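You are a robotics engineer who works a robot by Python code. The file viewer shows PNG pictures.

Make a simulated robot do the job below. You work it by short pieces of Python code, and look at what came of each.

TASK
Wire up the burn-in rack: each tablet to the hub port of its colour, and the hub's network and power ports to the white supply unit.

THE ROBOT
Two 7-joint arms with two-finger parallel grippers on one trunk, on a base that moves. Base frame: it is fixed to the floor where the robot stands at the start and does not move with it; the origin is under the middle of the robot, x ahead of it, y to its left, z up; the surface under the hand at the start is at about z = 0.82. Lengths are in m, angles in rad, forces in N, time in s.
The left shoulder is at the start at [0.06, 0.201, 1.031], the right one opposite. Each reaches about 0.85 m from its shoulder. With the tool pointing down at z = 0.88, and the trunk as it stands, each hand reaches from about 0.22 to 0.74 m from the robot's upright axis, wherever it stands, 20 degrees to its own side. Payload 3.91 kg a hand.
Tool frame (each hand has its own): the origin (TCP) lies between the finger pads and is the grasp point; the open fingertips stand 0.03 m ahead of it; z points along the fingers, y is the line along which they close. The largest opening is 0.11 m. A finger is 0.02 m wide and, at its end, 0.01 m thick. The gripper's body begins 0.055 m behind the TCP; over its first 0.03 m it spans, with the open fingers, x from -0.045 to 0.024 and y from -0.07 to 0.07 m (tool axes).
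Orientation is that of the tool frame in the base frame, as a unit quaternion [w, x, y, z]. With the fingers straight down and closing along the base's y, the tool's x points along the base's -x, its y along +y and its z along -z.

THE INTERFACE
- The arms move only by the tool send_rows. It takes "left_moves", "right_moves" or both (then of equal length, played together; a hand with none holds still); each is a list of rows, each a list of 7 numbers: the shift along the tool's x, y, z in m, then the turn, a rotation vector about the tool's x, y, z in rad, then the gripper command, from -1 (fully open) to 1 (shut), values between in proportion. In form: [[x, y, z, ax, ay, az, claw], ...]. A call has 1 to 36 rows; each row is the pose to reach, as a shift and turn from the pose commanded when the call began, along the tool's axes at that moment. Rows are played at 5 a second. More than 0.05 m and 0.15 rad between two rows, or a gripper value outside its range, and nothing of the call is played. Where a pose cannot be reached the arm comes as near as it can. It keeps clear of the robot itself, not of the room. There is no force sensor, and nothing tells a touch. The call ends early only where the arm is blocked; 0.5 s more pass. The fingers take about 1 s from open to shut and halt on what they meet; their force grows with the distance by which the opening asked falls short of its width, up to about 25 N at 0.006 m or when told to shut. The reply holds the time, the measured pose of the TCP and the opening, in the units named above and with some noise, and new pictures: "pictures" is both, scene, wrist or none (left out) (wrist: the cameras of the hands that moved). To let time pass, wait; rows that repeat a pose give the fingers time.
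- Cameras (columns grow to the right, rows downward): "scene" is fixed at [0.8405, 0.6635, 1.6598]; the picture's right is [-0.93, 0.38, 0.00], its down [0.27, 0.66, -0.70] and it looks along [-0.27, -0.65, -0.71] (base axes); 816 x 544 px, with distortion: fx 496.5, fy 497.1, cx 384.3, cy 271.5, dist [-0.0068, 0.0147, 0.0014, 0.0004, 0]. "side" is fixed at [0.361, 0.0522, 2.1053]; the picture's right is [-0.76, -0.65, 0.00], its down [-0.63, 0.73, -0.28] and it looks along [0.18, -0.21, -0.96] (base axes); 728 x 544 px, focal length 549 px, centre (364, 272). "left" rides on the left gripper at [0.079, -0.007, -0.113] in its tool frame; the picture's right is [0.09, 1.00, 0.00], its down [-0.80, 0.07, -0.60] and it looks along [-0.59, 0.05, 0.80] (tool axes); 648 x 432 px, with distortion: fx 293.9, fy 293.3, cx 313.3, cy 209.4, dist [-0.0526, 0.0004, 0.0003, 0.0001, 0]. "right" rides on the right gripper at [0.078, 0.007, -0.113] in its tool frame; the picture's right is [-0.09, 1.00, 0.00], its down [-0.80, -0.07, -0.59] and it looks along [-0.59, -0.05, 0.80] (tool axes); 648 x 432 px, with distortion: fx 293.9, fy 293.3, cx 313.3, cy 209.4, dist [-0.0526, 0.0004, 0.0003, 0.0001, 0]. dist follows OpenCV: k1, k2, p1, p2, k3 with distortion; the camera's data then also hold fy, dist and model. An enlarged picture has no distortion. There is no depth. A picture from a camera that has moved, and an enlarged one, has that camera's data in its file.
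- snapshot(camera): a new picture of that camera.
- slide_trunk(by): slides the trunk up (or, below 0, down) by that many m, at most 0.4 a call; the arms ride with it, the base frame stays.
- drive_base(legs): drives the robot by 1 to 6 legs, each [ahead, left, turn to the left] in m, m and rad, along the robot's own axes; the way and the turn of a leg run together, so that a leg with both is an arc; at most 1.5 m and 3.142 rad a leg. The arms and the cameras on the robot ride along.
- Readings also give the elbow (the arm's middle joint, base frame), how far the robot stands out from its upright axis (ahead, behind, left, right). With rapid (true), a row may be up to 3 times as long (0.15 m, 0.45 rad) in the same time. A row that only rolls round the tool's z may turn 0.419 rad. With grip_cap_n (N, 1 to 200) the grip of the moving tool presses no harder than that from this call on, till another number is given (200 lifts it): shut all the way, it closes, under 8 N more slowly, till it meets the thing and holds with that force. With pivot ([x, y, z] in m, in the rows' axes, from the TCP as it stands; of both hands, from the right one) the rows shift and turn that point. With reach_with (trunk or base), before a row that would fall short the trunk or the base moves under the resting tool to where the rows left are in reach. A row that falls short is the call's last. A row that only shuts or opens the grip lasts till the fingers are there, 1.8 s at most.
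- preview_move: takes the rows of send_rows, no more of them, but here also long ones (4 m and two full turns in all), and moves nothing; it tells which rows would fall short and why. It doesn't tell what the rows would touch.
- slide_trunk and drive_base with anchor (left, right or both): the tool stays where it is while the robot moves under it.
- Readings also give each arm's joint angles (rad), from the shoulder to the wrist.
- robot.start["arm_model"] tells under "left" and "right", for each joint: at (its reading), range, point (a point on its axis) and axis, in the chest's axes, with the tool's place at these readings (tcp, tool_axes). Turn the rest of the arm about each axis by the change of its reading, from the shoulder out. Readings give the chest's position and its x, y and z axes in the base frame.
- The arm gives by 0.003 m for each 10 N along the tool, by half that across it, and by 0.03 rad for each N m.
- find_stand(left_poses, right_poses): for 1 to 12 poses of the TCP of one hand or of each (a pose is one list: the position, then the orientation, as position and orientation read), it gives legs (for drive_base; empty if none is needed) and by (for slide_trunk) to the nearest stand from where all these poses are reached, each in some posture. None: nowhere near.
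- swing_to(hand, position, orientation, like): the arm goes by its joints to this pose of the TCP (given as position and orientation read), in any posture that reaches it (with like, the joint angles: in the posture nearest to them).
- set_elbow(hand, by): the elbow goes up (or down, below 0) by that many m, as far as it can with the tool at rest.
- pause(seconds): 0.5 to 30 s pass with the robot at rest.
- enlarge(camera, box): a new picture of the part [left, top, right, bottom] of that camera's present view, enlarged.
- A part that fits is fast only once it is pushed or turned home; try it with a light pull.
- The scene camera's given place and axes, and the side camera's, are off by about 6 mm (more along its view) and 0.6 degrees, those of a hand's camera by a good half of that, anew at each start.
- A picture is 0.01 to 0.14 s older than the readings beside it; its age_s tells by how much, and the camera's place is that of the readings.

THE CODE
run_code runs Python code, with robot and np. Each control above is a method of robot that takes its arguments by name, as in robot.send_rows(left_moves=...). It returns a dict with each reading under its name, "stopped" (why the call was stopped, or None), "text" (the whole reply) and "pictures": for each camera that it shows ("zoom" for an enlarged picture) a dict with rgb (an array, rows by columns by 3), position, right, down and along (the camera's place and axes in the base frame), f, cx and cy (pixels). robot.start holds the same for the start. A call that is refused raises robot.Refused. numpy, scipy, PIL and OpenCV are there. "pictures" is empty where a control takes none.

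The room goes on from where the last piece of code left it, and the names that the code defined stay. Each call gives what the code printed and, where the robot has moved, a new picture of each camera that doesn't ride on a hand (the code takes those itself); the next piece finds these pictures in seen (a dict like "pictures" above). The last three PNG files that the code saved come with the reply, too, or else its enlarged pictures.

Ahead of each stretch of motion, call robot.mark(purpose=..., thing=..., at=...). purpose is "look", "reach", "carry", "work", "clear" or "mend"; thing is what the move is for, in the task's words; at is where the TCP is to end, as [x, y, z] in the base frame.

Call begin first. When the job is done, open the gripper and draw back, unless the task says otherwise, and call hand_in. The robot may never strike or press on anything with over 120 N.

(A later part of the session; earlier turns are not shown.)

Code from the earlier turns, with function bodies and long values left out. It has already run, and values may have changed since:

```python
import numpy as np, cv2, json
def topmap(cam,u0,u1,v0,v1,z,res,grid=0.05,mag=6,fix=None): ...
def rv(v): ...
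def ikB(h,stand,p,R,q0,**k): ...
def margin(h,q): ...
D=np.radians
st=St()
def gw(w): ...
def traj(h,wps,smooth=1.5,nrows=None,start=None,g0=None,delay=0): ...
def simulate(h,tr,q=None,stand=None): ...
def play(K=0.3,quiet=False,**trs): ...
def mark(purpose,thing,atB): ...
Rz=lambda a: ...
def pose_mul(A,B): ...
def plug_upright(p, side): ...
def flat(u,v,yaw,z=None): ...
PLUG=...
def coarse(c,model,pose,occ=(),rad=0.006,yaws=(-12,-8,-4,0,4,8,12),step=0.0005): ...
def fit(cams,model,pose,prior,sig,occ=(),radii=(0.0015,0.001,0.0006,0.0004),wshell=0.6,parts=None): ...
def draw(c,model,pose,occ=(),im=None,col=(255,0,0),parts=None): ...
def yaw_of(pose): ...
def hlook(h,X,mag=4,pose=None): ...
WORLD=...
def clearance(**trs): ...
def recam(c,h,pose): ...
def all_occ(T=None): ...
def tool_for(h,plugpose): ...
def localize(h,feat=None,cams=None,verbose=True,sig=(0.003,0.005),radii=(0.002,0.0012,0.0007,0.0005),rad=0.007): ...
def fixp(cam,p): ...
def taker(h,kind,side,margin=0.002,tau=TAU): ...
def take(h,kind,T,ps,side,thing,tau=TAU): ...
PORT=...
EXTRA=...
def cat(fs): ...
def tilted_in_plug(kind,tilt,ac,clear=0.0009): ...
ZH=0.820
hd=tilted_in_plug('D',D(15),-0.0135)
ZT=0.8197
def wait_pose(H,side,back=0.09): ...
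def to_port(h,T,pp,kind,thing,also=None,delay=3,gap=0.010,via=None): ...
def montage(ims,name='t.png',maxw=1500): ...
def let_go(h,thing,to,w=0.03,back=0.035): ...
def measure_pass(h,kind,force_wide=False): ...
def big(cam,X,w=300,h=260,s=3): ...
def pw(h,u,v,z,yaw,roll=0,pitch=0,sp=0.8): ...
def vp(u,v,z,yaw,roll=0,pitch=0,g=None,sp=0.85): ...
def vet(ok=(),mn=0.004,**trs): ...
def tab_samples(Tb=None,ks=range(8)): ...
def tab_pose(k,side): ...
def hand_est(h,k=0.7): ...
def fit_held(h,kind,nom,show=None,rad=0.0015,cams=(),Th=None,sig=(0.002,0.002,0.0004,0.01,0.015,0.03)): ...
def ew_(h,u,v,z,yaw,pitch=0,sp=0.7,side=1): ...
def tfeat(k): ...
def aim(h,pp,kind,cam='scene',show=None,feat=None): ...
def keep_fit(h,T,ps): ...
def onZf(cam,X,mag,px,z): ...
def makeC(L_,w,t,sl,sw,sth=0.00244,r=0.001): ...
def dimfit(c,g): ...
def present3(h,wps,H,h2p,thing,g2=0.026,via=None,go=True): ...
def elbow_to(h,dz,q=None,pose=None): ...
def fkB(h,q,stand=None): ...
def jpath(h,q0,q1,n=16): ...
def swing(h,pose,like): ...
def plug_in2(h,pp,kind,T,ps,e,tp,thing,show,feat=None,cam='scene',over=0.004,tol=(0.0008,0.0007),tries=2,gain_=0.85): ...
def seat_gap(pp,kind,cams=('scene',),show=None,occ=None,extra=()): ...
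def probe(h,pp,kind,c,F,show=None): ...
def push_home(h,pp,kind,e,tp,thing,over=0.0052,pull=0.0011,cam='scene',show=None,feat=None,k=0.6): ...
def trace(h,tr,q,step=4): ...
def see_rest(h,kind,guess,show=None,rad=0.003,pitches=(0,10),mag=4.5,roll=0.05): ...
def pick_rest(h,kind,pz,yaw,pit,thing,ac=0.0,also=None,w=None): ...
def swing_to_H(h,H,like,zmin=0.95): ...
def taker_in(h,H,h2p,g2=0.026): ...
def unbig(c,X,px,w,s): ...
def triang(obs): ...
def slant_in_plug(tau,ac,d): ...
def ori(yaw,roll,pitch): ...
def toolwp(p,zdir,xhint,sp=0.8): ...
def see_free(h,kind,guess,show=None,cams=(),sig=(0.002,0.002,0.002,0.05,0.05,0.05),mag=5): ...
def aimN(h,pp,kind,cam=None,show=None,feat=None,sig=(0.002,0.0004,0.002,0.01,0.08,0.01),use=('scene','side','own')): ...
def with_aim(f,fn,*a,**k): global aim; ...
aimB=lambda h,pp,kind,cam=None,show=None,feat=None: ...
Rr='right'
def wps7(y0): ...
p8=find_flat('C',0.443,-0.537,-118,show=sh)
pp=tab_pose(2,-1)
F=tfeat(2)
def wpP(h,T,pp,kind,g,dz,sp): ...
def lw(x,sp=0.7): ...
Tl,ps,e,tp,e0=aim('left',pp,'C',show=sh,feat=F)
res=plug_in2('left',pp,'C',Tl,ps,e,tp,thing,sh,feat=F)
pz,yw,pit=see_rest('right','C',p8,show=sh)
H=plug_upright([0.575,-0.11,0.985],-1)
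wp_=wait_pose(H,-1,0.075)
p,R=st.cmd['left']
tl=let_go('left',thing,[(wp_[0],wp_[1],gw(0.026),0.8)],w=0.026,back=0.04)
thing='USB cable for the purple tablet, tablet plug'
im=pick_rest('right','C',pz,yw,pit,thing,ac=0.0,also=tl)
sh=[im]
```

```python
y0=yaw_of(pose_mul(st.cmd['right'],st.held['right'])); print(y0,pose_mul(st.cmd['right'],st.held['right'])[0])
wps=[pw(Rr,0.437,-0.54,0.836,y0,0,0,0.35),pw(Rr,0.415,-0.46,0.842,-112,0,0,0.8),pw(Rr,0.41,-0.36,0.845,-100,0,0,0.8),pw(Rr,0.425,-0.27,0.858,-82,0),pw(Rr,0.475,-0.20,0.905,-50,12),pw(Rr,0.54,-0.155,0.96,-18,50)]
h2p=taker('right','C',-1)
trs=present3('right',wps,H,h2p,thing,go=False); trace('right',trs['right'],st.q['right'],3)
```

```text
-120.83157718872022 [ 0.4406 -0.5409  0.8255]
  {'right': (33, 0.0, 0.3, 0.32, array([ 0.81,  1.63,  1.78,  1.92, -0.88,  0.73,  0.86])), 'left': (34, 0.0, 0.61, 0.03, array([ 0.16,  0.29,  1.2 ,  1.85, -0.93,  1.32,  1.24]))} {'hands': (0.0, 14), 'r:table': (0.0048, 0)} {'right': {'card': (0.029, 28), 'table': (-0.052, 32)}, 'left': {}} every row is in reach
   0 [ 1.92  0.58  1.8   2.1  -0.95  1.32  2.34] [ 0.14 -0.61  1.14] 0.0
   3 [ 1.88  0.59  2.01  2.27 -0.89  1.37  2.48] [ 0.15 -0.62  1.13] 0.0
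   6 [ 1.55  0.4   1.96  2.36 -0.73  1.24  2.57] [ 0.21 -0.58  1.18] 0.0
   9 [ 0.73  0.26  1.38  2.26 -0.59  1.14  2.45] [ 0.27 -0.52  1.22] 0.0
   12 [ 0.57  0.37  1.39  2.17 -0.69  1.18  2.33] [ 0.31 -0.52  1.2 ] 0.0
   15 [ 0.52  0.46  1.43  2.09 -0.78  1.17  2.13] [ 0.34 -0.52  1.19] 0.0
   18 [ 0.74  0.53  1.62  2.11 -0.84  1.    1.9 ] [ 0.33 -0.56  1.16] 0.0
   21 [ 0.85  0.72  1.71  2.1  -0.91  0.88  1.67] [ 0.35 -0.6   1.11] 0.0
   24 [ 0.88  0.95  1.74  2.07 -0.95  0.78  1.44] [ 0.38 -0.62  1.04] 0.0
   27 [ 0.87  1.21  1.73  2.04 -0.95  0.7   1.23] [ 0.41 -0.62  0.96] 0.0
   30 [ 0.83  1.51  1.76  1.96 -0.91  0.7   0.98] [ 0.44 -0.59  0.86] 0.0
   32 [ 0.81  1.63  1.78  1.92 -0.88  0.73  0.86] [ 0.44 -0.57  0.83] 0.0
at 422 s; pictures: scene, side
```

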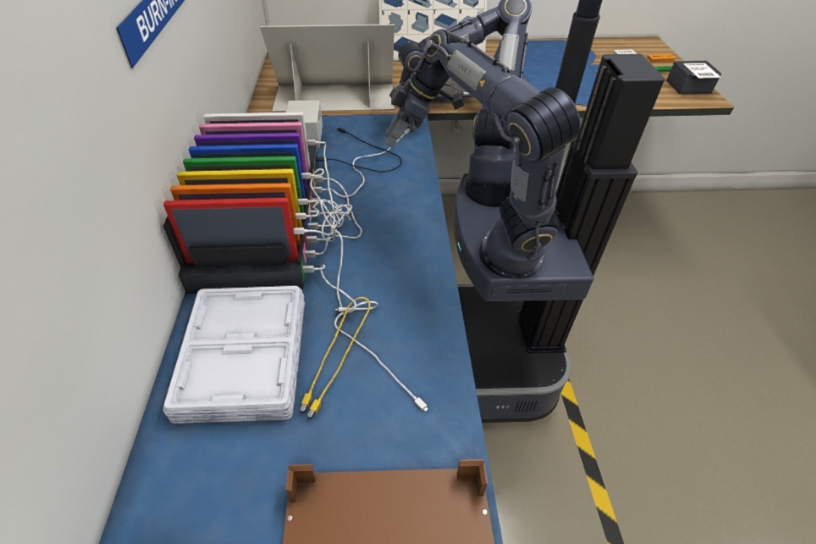

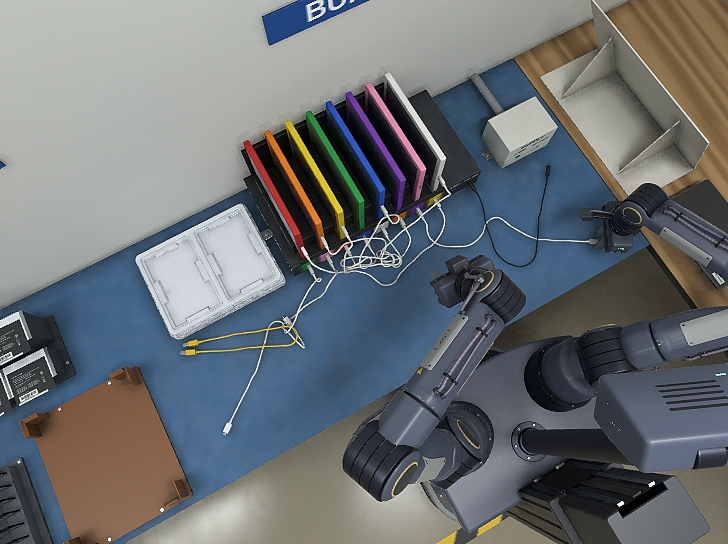

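```python
def evalpath(h,wps,H,q=None,step=1):
    w1=tool_for(h,H); tr=traj(h,wps+[(w1[0],w1[1],None,0.7)]); q=st.q[h] if q is None else q; zmin=9; mm=9; dq=0
    for p,R,g in tr:
        qn,e_,P=ikB(h,st.stand,p,R,q,n=20); dq=max(dq,np.abs(qn-q).max()); q=qn; zmin=min(zmin,P[3][2]); mm=min(mm,margin(h,q))
    return tr,q,round(zmin,3),round(mm,2),round(dq,2)
base=[pw(Rr,0.437,-0.54,0.836,y0,0,0,0.35),pw(Rr,0.415,-0.46,0.842,-105,0,0,0.8)]
cands={}
for nm,w in dict(
 a=[pw(Rr,0.41,-0.36,0.845,-80,0),pw(Rr,0.43,-0.29,0.858,-50,0),pw(Rr,0.48,-0.24,0.90,-15,0),pw(Rr,0.54,-0.19,0.95,10,35)],
 b=[pw(Rr,0.41,-0.36,0.845,-80,0),pw(Rr,0.43,-0.29,0.858,-50,0),pw(Rr,0.48,-0.24,0.90,-10,5),pw(Rr,0.54,-0.19,0.95,20,45)],
 c=[pw(Rr,0.41,-0.36,0.845,-80,0),pw(Rr,0.43,-0.29,0.858,-50,0),pw(Rr,0.48,-0.24,0.90,-15,5,-15),pw(Rr,0.54,-0.19,0.95,5,45,-20)],
 d=[pw(Rr,0.41,-0.36,0.845,-80,0),pw(Rr,0.43,-0.29,0.858,-50,0),pw(Rr,0.48,-0.24,0.90,-15,5,15),pw(Rr,0.54,-0.19,0.95,5,45,20)],
 e=[pw(Rr,0.41,-0.36,0.845,-75,0),pw(Rr,0.43,-0.30,0.87,-40,10),pw(Rr,0.48,-0.27,0.93,-5,40),pw(Rr,0.53,-0.22,0.975,10,75)],
 f=[pw(Rr,0.41,-0.36,0.845,-75,0),pw(Rr,0.43,-0.30,0.87,-40,10),pw(Rr,0.47,-0.28,0.93,0,30),pw(Rr,0.51,-0.24,0.975,25,70)],
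 ).items():
    tr,q,zm,mm,dq=evalpath(Rr,base+w,H); cands[nm]=tr; print(nm,len(tr),np.round(q,2),zm,mm,dq,clearance(right=tr))
```

```text
a 37 [ 0.81  1.62  1.77  1.92 -0.85  0.71  0.84] 0.833 0.3 0.13 {'hands': (0.016, 17), 'r:table': (0.0048, 0)}
b 38 [ 0.81  1.6   1.76  1.92 -0.83  0.7   0.83] 0.837 0.3 0.13 {'r:table': (0.0048, 0)}
c 37 [ 0.8   1.64  1.79  1.92 -0.9   0.74  0.87] 0.824 0.3 0.13 {'hands': (0.0274, 17), 'r:table': (0.005, 0)}
d 36 [ 0.81  1.59  1.75  1.92 -0.82  0.7   0.82] 0.839 0.3 0.13 {'r:table': (0.0048, 0)}
e 33 [ 0.8   1.67  1.81  1.92 -0.93  0.76  0.9 ] 0.817 0.29 0.13 {'r:table': (0.005, 0)}
f 37 [ 0.81  1.64  1.79  1.92 -0.89  0.73  0.87] 0.826 0.3 0.14 {'r:table': (0.0048, 0)}
at 422 s; pictures: none, as the robot has not moved
```

```python
def Hroll(p,roll,yaw=0): return (np.array(p,float),Rz(yaw)@rv([D(roll),0,0]))
print(np.round(Hroll([0,0,0],90)[1],2),np.round(H[1],2))
for roll in (45,55):
    H2=Hroll([0.575,-0.135,0.955],roll)
    wps=base+[pw(Rr,0.41,-0.36,0.845,-85,0),pw(Rr,0.425,-0.28,0.858,-62,0),pw(Rr,0.485,-0.205,0.90,-30,15)]
    trs=present3('right',wps,H2,h2p,thing,go=False); trace('right',trs['right'][-1:],simulate('right',trs['right'])['q']); trace('left',trs['left'][-1:],simulate('left',trs['left'])['q'])
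```

```text
[[ 1.  0.  0.]
 [ 0.  0. -1.]
 [ 0.  1.  0.]] [[ 1.  0. -0.]
 [ 0.  0. -1.]
 [ 0.  1. -0.]]
  {'right': (26, 0.0, 0.3, 0.19, array([ 0.61,  1.06,  1.64,  1.75, -0.87,  1.15,  1.11])), 'left': (27, 0.0, 0.42, 0.21, array([ 0.13, -0.08,  0.49,  2.23,  0.56,  0.39,  0.03]))} {'hands': (0.0161, 26), 'r:table': (0.0048, 0)} {'right': {}, 'left': {}} every row is in reach
   0 [ 0.61  1.06  1.64  1.75 -0.87  1.15  1.11] [ 0.45 -0.57  1.03] 0.0
   0 [ 0.13 -0.08  0.49  2.23  0.56  0.39  0.03] [0.18 0.16 1.25] 0.0
  {'right': (27, 0.0, 0.3, 0.19, array([ 0.71,  1.17,  1.69,  1.81, -0.87,  1.04,  1.06])), 'left': (28, 0.0, 0.5, 0.21, array([ 0.37, -0.07,  0.85,  2.16,  0.03,  0.46,  0.54]))} {'hands': (0.0161, 27), 'r:table': (0.0048, 0)} {'right': {}, 'left': {}} every row is in reach
   0 [ 0.71  1.17  1.69  1.81 -0.87  1.04  1.06] [ 0.44 -0.59  0.99] 0.0
   0 [ 0.37 -0.07  0.85  2.16  0.03  0.46  0.54] [0.18 0.16 1.25] 0.0
at 422 s; pictures: scene, side
```

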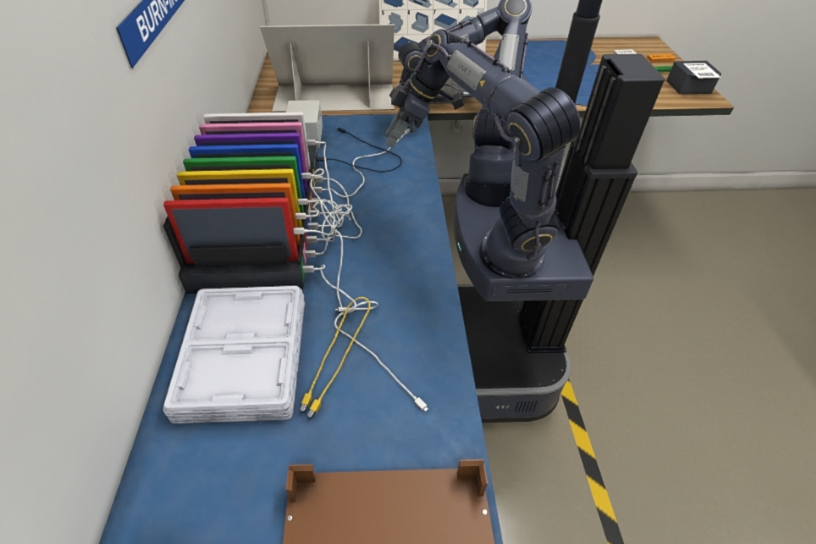

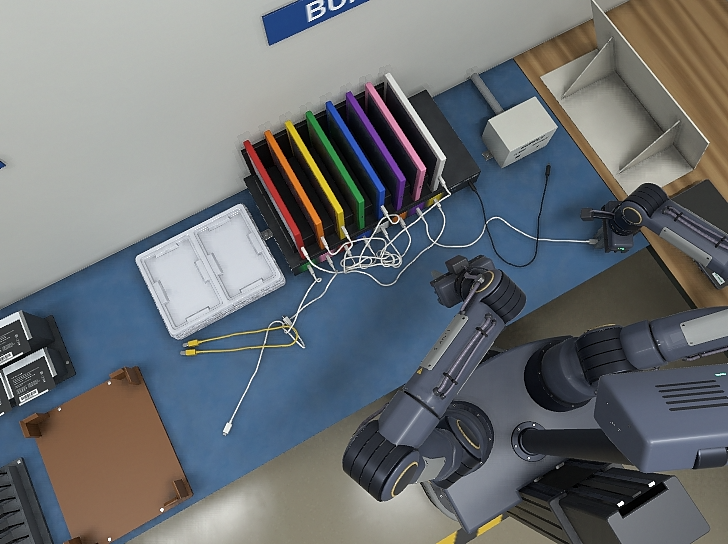

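```python
H=Hroll([0.595,-0.135,0.96],55)
wps=base+[pw(Rr,0.41,-0.36,0.845,-85,0),pw(Rr,0.425,-0.275,0.856,-62,0),pw(Rr,0.49,-0.195,0.895,-30,15)]
present3('right',wps,H,h2p,thing); print(st.q)
T,ps,ims=measure_pass('right','C'); print(st.passok); montage(ims)
```

```text
{'right': (27, 0.0, 0.3, 0.21, array([ 0.67,  1.18,  1.68,  1.73, -0.86,  1.07,  1.01])), 'left': (28, 0.0, 0.56, 0.18, array([ 0.46, -0.  ,  0.95,  2.09, -0.08,  0.47,  0.62]))} {'hands': (0.0131, 16), 'r:table': (0.0048, 0)} {'right': {}, 'left': {}} every row is in reach
{'left': array([ 0.408, -0.014,  0.897,  2.103, -0.068,  0.468,  0.613]), 'right': array([ 0.679,  1.114,  1.623,  1.735, -0.782,  1.025,  0.967])}
 loc left n 323 med 0.24 dx [-0.3  0.8  0.2  1.4  0.6  1.5] sd [0.29 0.14 0.35]
 plug [ 0.5966 -0.1329  0.9588] shift in grip mm [-0.   0.2 -0.6] mrad [  6. -13. -30.] hand offset [ 1.3  1.3 -0.6] {'n': [69, 69, 64], 'med': [0.03, 0.28, 0.09], 'score': np.float64(4.0), 's2': np.float64(1.97)}
True
at 428 s; pictures: scene, side, t.png
```

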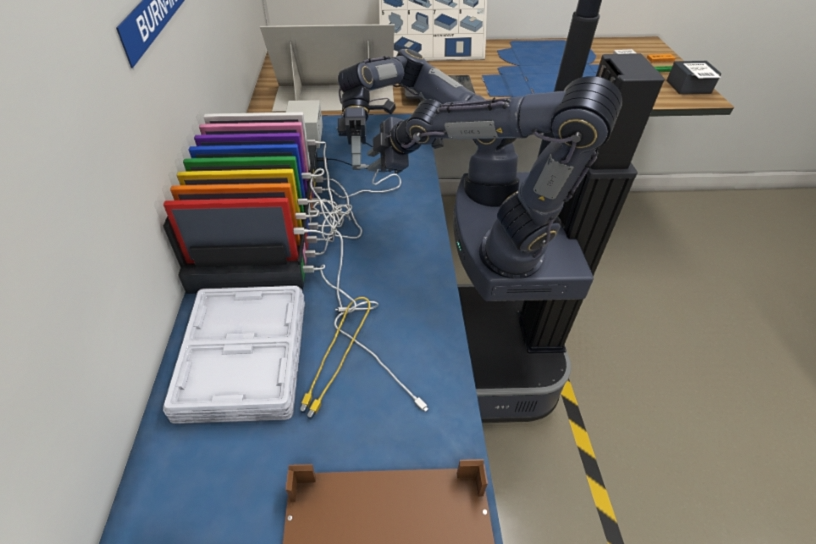

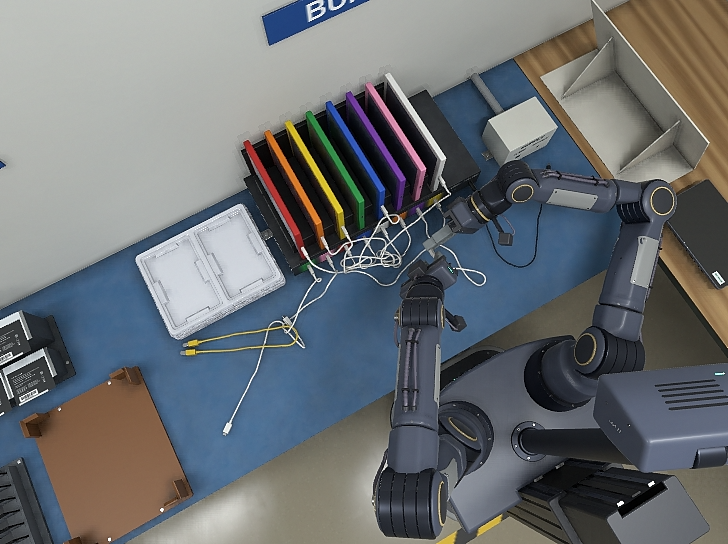

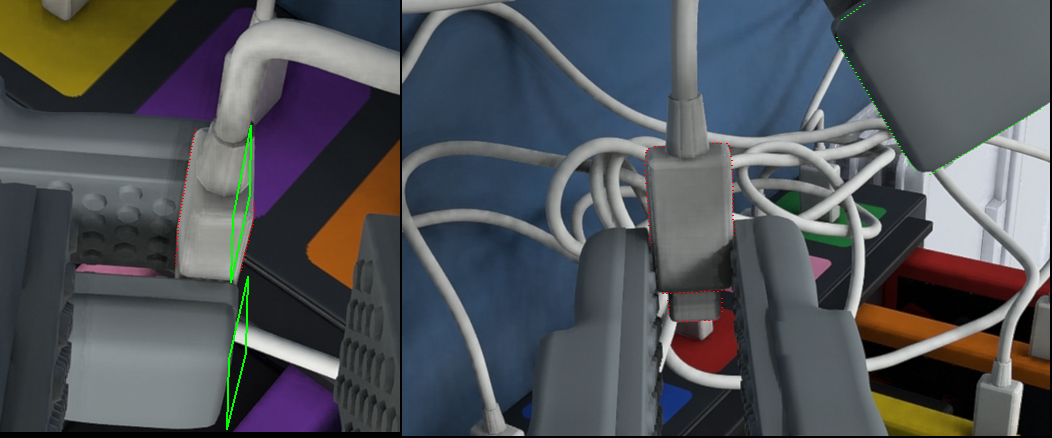

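```python
T,ims=take('right','C',T,ps,-1,thing); montage(ims)
```

```text
picker reaches back to -8.4 mm; taker at -18.4, 8.6
t=429.6 left at [ 0.5688 -0.1238  0.9735] err mm [ 0.5 -1.5 -0.8] mrad [4.2 0.7 0. ] w 0.0262 q [ 0.29  0.16  0.83  2.08 -0.35  0.42  0.83]
  taker width 0.0059
 loc left n 218 med 0.21 dx [-0.2  0.9 -1.2  4.1  3.2  0.1] sd [0.35 0.25 0.44]
  in taker [-16.1758  -0.3354  29.7625] nominal [-15.9732   0.      30.6587] mrad [ -2. -11.   7.] [24, 61] [0.57, 0.44] 3.27
at 431 s; pictures: scene, side, t.png
```

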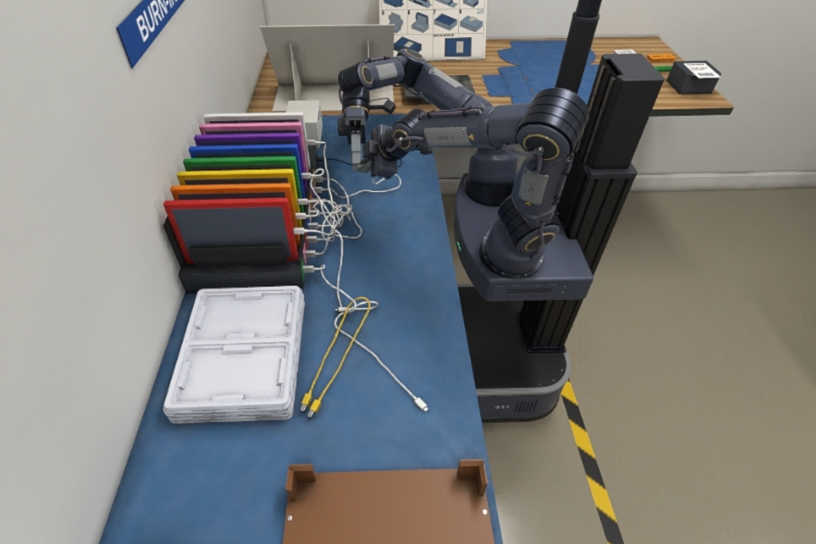

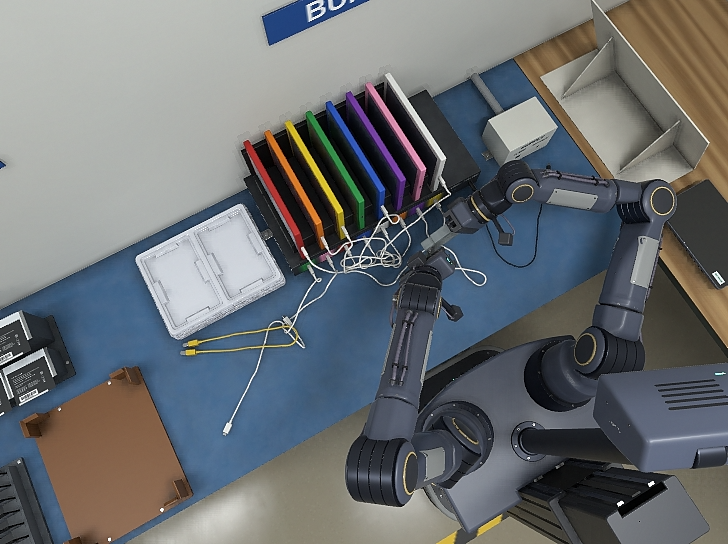

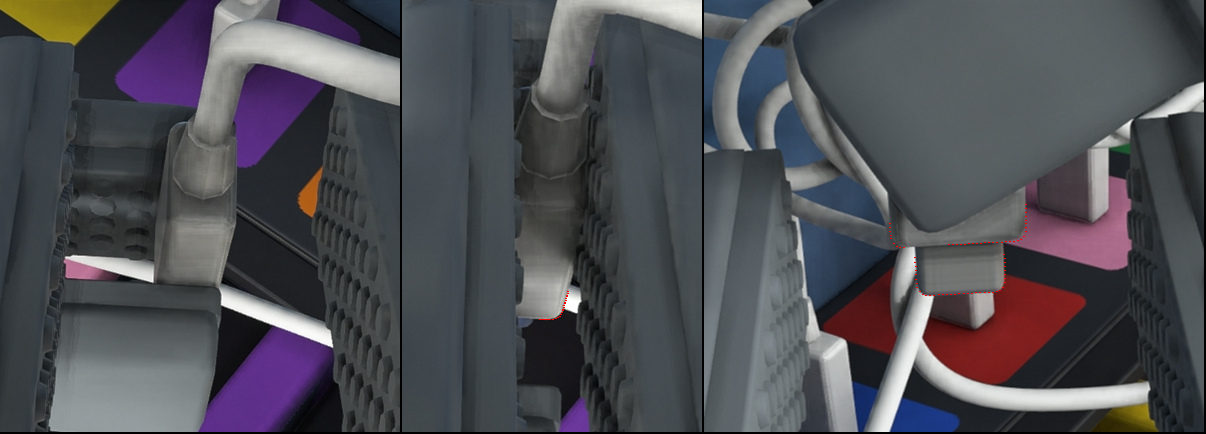

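```python
print(PORT.keys(), PORT['supDC'], PORT['hubDC'] if 'hubDC' in PORT else None); print({k:v for k,v in PLUG['D'].items() if np.isscalar(v)}); print(WORLD)
try: print(hd)
except Exception as e: print(e)
sh=[big('side',[0.665,-0.545,0.825],200,200,2),big('scene',[0.665,-0.545,0.825],200,200,2),big('scene',[0.72,-0.51,0.85],300,300,2)]; montage(sh)
```

```text
dict_keys(['hubLAN', 'hubDC', 'supLAN', 'supDC']) [ 0.7232 -0.5411  0.8499] [ 0.7223 -0.3381  0.848 ]
{'L': 0.0265, 'w': 0.0105, 't': 0.0105, 'sl': 0.009, 'sw': 0.0055, 'st': 0.0055, 'pol': 1, 'minlen': 3}
{'hub': ([0.7155, -0.363, 0.8], [0.97, 0.152, 0.89]), 'tablets': ([0.72, -0.245, 0.88], [0.97, 0.12, 1.05]), 'supply': ([0.7155, -0.576, 0.8], [0.81, -0.438, 0.915]), 'trays': ([0.7, 0.18, 0.8], [0.95, 0.48, 0.87]), 'fixture': ([0.375, 0.565, 0.8], [0.7, 0.84, 0.875]), 'card': ([0.475, -0.88, 0.8], [0.905, -0.685, 1.09]), 'batteries': ([0.74, 0.69, 0.8], [0.92, 0.95, 0.9])}
(array([-0.0208,  0.    ,  0.0271]), array([[-0.9659, -0.    ,  0.2588],
       [-0.    ,  1.    ,  0.    ],
       [-0.2588,  0.    , -0.9659]]))
at 431 s; pictures: t.png
```

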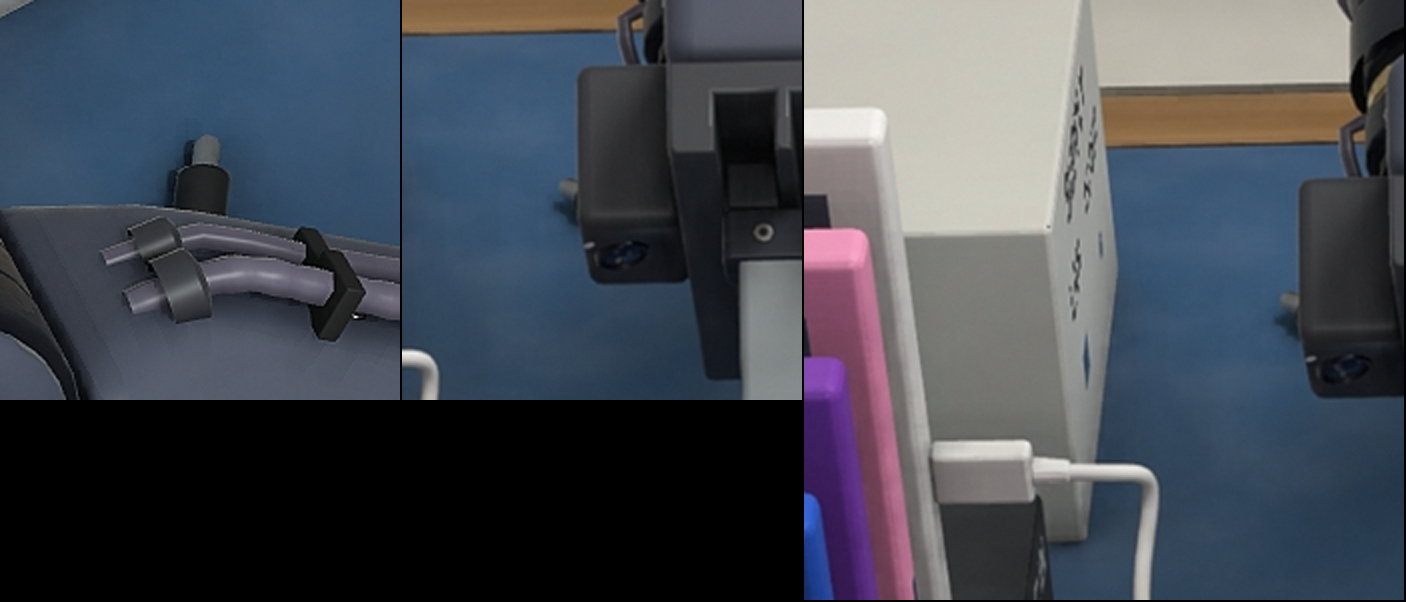

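```python
pD=flat(0.671,-0.5505,D(-41),ZT+0.00525)
ppD=(np.array(PORT['supDC']),np.eye(3))
for tl_ in (15,25,30):
    hd_=tilted_in_plug('D',D(tl_),-0.0135); pk=pose_mul(pD,hd_); ins=pose_mul(ppD,hd_)
    print(tl_,hd_[0],clearance(right=[(pk[0],pk[1],gw(0.03))]),clearance(right=[(ins[0],ins[1],gw(0.0105))]))
print(ZH, ZT)
```

```text
15 [-0.0208  0.      0.0271] {'r:table': (0.0005, 0), 'r:supply': (0.0169, 0)} {'r:table': (0.0255, 0), 'r:supply': (0.0, 0)}
25 [-0.026   0.      0.0269] {'r:table': (0.0004, 0), 'r:supply': (0.0285, 0)} {'r:table': (0.0254, 0), 'r:supply': (0.0, 0)}
30 [-0.0287  0.      0.0264] {'r:table': (0.0004, 0)} {'r:table': (0.0253, 0), 'r:supply': (0.0, 0)}
0.82 0.8197
at 431 s; pictures: none, as the robot has not moved
```

```python
pp=tab_pose(5,-1); F=tfeat(5)
pR,RR=st.cmd['right']; pk=pose_mul(pD,hd); pgD=(pk[0]+[-0.006,0.004,0.04],pk[1])
tr=traj('right',[(pR-RR[:,2]*0.04,RR,None,0.8),vp(0.615,-0.32,0.96,-15,25,-5),(pgD[0]+[-0.01,0.05,0.02],pgD[1],None,0.8),(pgD[0],pgD[1],gw(0.03),0.6)])
print(vet(right=tr)); trace('right',tr,st.q['right'],4)
tl=traj('left',[lw((0.635,-0.137,0.967),0.7),wpP('left',T['left'],pp,'C',0.034,0.002,0.6),wpP('left',T['left'],pp,'C',0.012,0,0.3)],delay=3,smooth=1.2); trace('left',tl,st.q['left'],3); print(clearance(left=tl,right=tr))
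```

```text
{'right': (17, 0.0, 0.59, 0.07, array([ 1.03,  0.69,  1.28,  1.59, -1.24,  1.38,  1.12]))} {'hands': (0.0031, 0)} {'right': {}} every row is in reach
True
   0 [ 0.7   1.11  1.65  1.72 -0.76  1.05  0.95] [ 0.44 -0.59  1.01] 0.0
   4 [ 0.87  0.89  1.7   1.68 -0.77  1.29  0.97] [ 0.38 -0.61  1.06] 0.0
   8 [ 0.99  0.71  1.6   1.67 -0.92  1.4   1.03] [ 0.33 -0.61  1.11] 0.0
   12 [ 0.97  0.64  1.37  1.66 -1.13  1.41  1.19] [ 0.32 -0.6   1.13] 0.0
   16 [ 1.03  0.69  1.28  1.59 -1.24  1.38  1.12] [ 0.32 -0.61  1.11] 0.0
   0 [ 0.29  0.17  0.83  2.07 -0.35  0.42  0.83] [0.26 0.18 1.24] 0.0
   3 [ 0.24  0.18  0.79  2.05 -0.42  0.45  0.89] [0.27 0.18 1.24] 0.0
   6 [-0.04  0.28  0.67  1.9  -0.78  0.76  1.15] [0.3  0.16 1.24] 0.0
   9 [-0.23  0.42  0.62  1.75 -0.96  1.08  1.2 ] [0.34 0.13 1.23] 0.0
   12 [-0.23  0.56  0.58  1.56 -1.01  1.13  1.1 ] [0.38 0.11 1.21] 0.0
   14 [-0.23  0.6   0.57  1.5  -1.02  1.13  1.07] [0.39 0.11 1.21] 0.0
{'hands': (0.0031, 0), 'l:tablets': (0.0159, 14)}
at 431 s; pictures: scene, side
```

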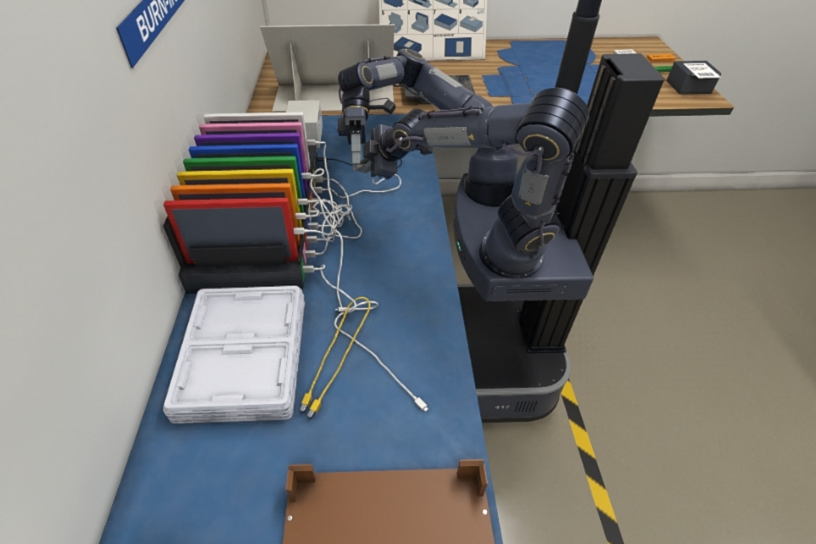

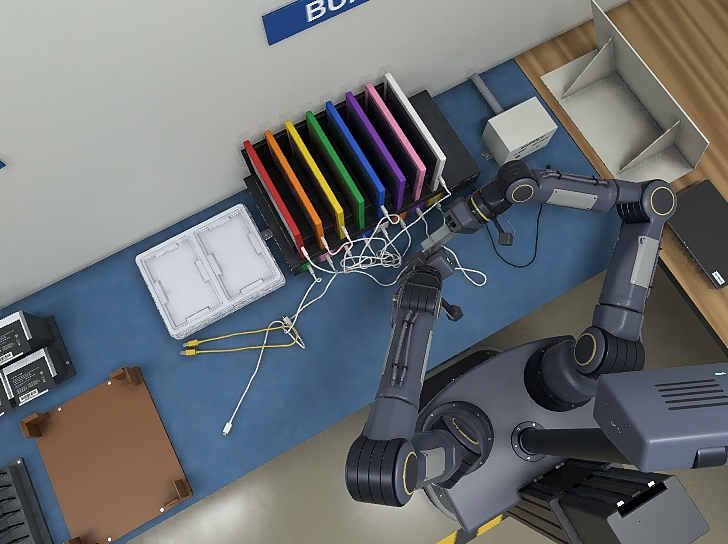

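```python
to_port('left',T['left'],pp,'C',thing,also=tr,delay=3,gap=0.012,via=[lw((0.635,-0.137,0.967),0.7)])
print(st.q)
sh=[]; Tl,ps,e,tp,e0=aim('left',pp,'C',show=sh,feat=F); montage(sh)
```

```text
{'left': (15, np.float64(0.58), np.float64(0.15)), 'right': (17, np.float64(0.59), np.float64(0.07))} {'hands': (0.0031, 0), 'l:tablets': (0.0159, 14)}
{'left': array([-0.215,  0.586,  0.585,  1.51 , -1.023,  1.127,  1.068]), 'right': array([ 1.035,  0.689,  1.3  ,  1.595, -1.239,  1.388,  1.124])}
 loc left n 182 med 0.21 dx [-0.4  1.2 -1.  -3.7  5.  -3.2] sd [0.08 0.06 0.06]
 plug by hand mm [-18.65   0.55  -0.32] by fit [-18.11   0.11  -0.18] tip [-11.61   0.16  -0.15] mrad [-7. -5.  8.] [23, 61] [0.33, 0.5] 3.85
at 436 s; pictures: scene, side, t.png
```

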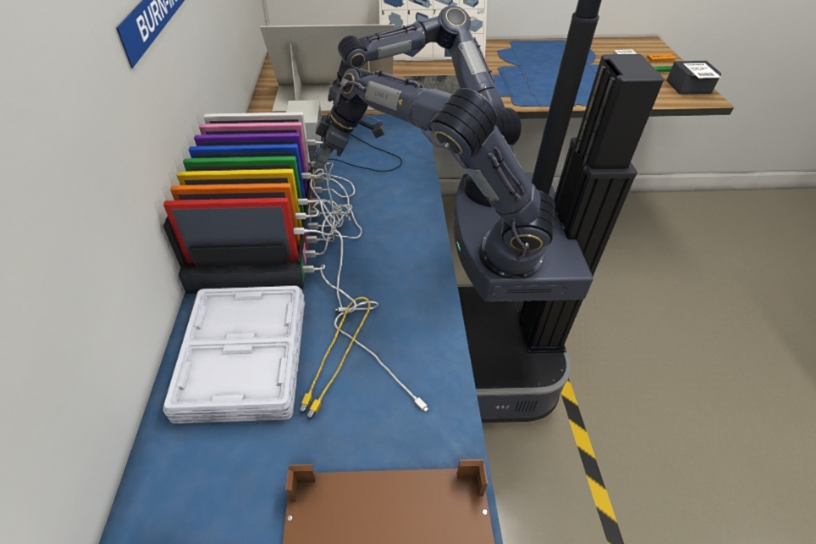

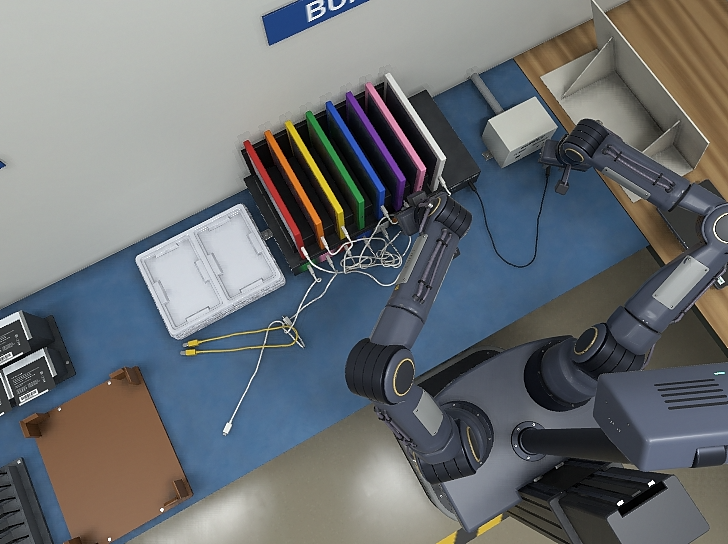

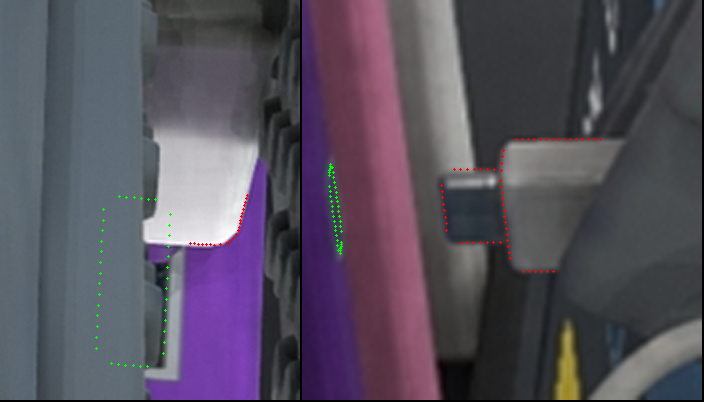

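```python
sh=[]; res=plug_in2('left',pp,'C',Tl,ps,e,tp,thing,sh,feat=F); print(res); montage(sh)
```

```text
loc left n 157 med 0.24 dx [ 0.3  1.2 -0.6 -3.4  5.9 -2. ] sd [0.07 0.05 0.05]
 plug by hand mm [-8.    0.33 -0.15] by fit [-8.16  0.39 -0.06] tip [-1.66  0.39 -0.04] mrad [-7. -3. -0.] [22, 59] [0.25, 0.43] 3.73
 loc left n 169 med 0.27 dx [-4.8  0.3 -0.7  1.  13.7 -1.8] sd [0.06 0.04 0.05]
 pushed: by hand [ 0.1  -0.07  0.78] width 0.0059
 loc left n 181 med 0.27 dx [ 0.6 -0.1 -0.9 -0.9  2.9 -2. ] sd [0.07 0.04 0.05]
 plug by hand mm [-0.81 -0.09  1.15] by fit [-0.76 -0.06  1.21] tip [ 5.74 -0.08  1.23] mrad [-5. -4. -3.] [23, 36] [0.23, 0.27] 3.64
seated True
True
at 439 s; pictures: scene, side, t.png
```

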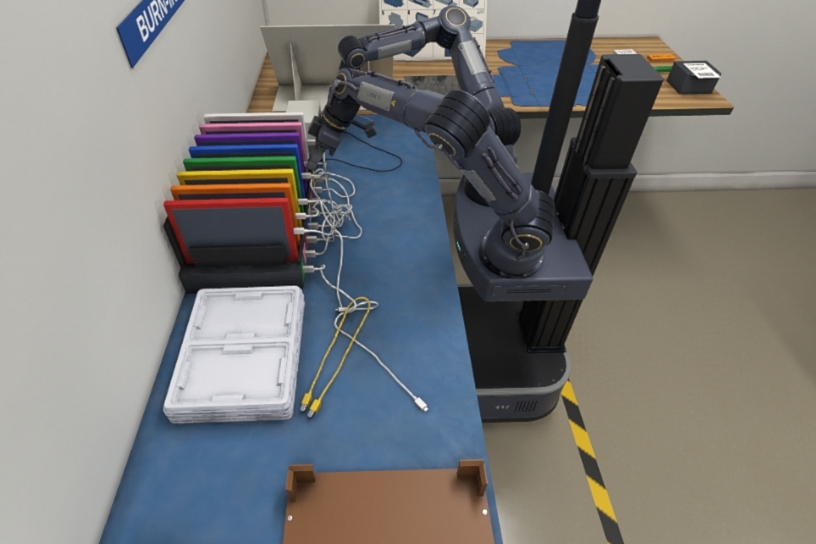

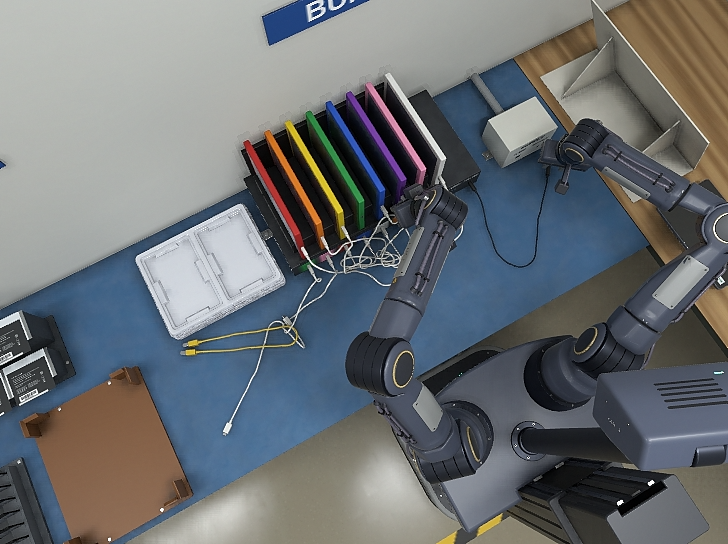

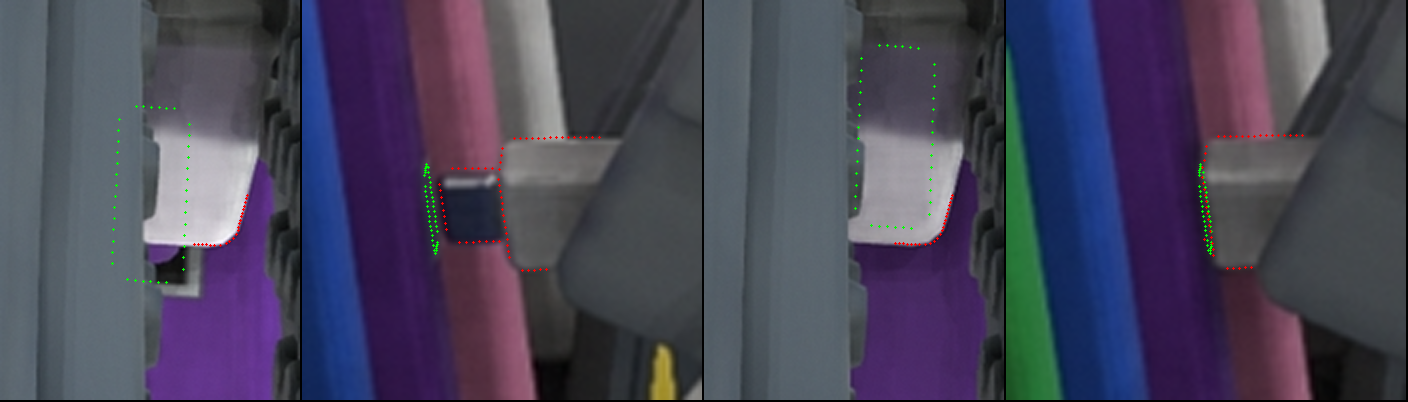

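```python
sh=[]; print(seat_gap(pp,'C',show=sh)); sh.append(big('scene',pp[0],140,110,5)); sh.append(big('scene',tab_pose(2,-1)[0],140,110,5)); montage(sh,maxw=2000)
for t,cmd,meas,r in st.log[-4:]: print(round(t,1),np.round((cmd['left'][0]-st.cmd['left'][0])*1e3,2),np.round((meas['left'][0]-st.cmd['left'][0])*1e3,2))
```

```text
(array([-0.93,  0.34,  0.21]), array([-0., -1.,  5.]), [40], [0.2])
435.7 [-16.48   0.06   0.37] [-16.31   0.39  -0.46]
436.5 [-7.06 -0.01  0.23] [-5.54  0.2   0.04]
438.1 [6.3  0.04 0.  ] [ 2.74 -1.03  0.04]
438.9 [0. 0. 0.] [ 1.95 -0.37 -0.56]
at 439 s; pictures: t.png
```

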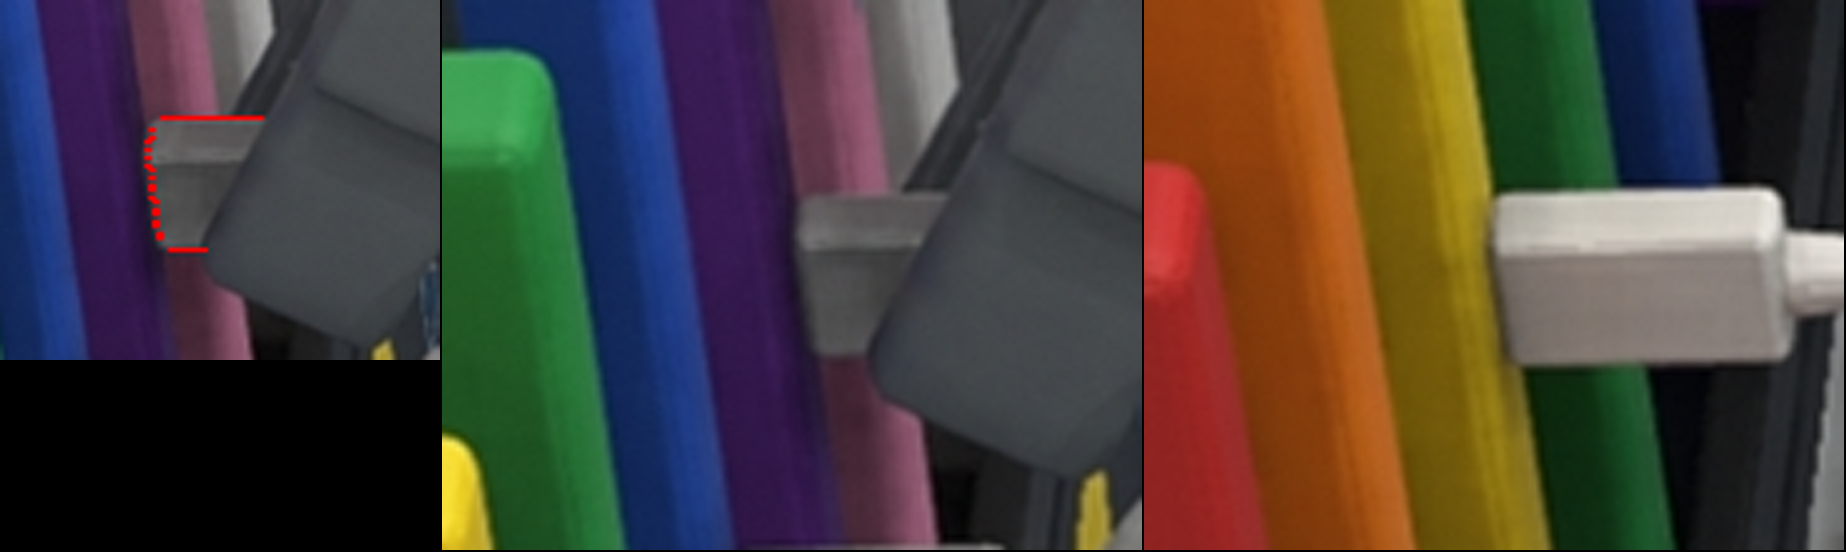

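```python
p,R=st.cmd['left']; ex=pp[1][:,0]
mark('work',thing,p+ex*0.002)
play(K=0,quiet=True,left=[(p+ex*0.0035,R,1.0),(p+ex*0.0066,R,1.0),(p+ex*0.0066,R,1.0),(p+ex*0.004,R,1.0),(p+ex*0.002,R,1.0)])
print(np.round((st.meas['left'][0]-p)*1e3,2))
sh=[]; print(seat_gap(pp,'C',show=sh)); _=aim('left',pp,'C',show=sh,feat=F); montage(sh)
```

```text
[ 2.37  0.22 -0.56]
(array([-0.26,  0.19,  0.14]), array([-0., -0., -4.]), [36], [0.24])
 loc left n 170 med 0.24 dx [-0.4 -0.  -0.9  0.1  7.8 -1.8] sd [0.06 0.04 0.05]
 plug by hand mm [ 0.15 -0.15  1.12] by fit [ 0.15 -0.15  1.12] tip [ 6.65 -0.18  1.13] mrad [-4. -2. -5.] [] [] 0
at 440 s; pictures: scene, side, t.png
```

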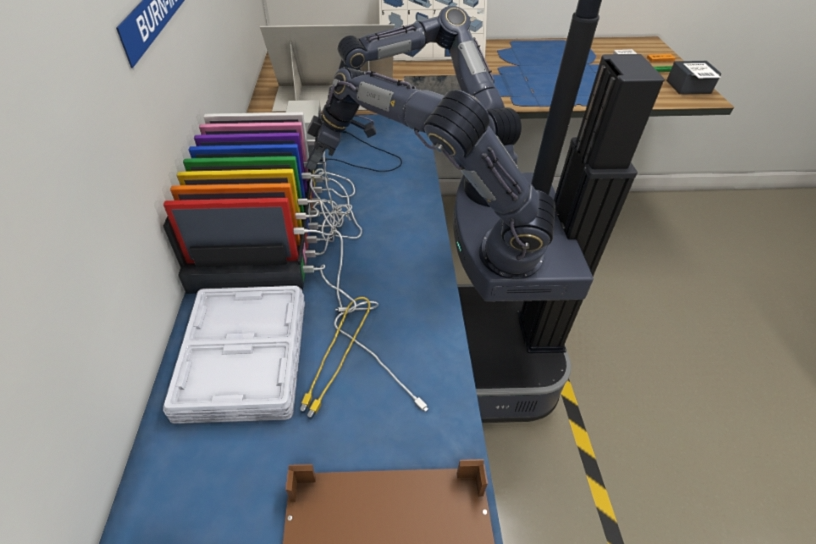

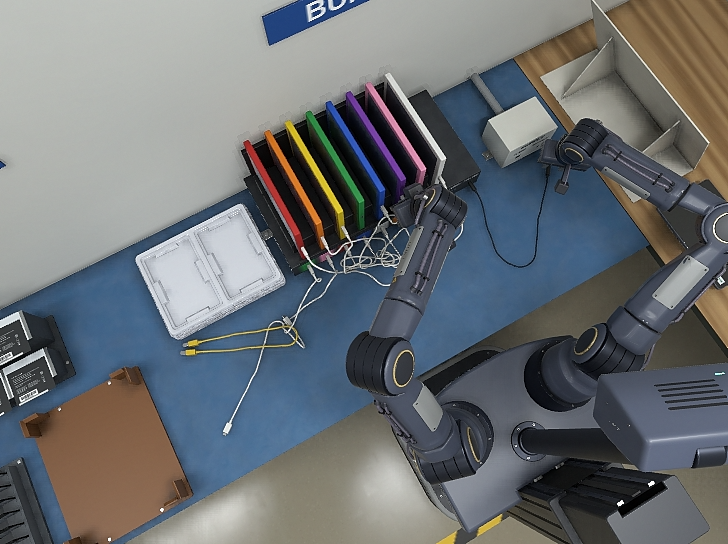

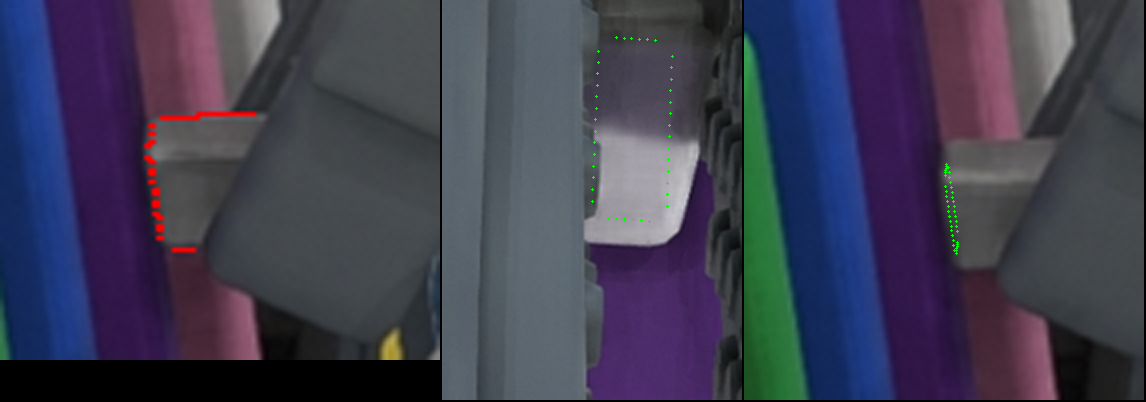

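```python
a=topmap('side',0.53,0.73,0.04,0.34,ZT+0.005,0.0003,fix=fixp); b=topmap('scene',0.53,0.73,0.04,0.34,ZT+0.005,0.0003,fix=fixp); montage([a,b],'a.png',maxw=2000)
a=topmap('side',0.63,0.72,0.38,0.49,ZT+0.007,0.00015,grid=0.01,fix=fixp); b=topmap('scene',0.63,0.72,0.38,0.49,ZT+0.007,0.00015,grid=0.01,fix=fixp); montage([a,b],'b.png',maxw=2000)
sh=[]; featS=cat(EXTRA['sup']); TR=localize('right',featS); c=recam(hlook('right',pD[0]-pD[1][:,0]*0.008,4),'right',TR); m=PLUG['D']; occ=all_occ({**st.cmd,'right':TR})
g=coarse(c,m,pD,occ,rad=0.005); pD2,info=fit([c],m,g,g,[0.003,0.003,0.0004,0.01,0.03,0.1],occ); print(pD2[0],yaw_of(pD2),info['n'],info['med']); montage([draw(c,m,pD2,occ)],'c.png')
```

```text
loc right n 102 med 0.18 dx [ 1.1  2.7 -0.2 -0.8  2.2  0.8] sd [0.2  0.19 0.26]
[ 0.6707 -0.5494  0.8247] -40.20100661363211 [77] [0.24]
at 440 s; pictures: a.png, b.png, c.png
```

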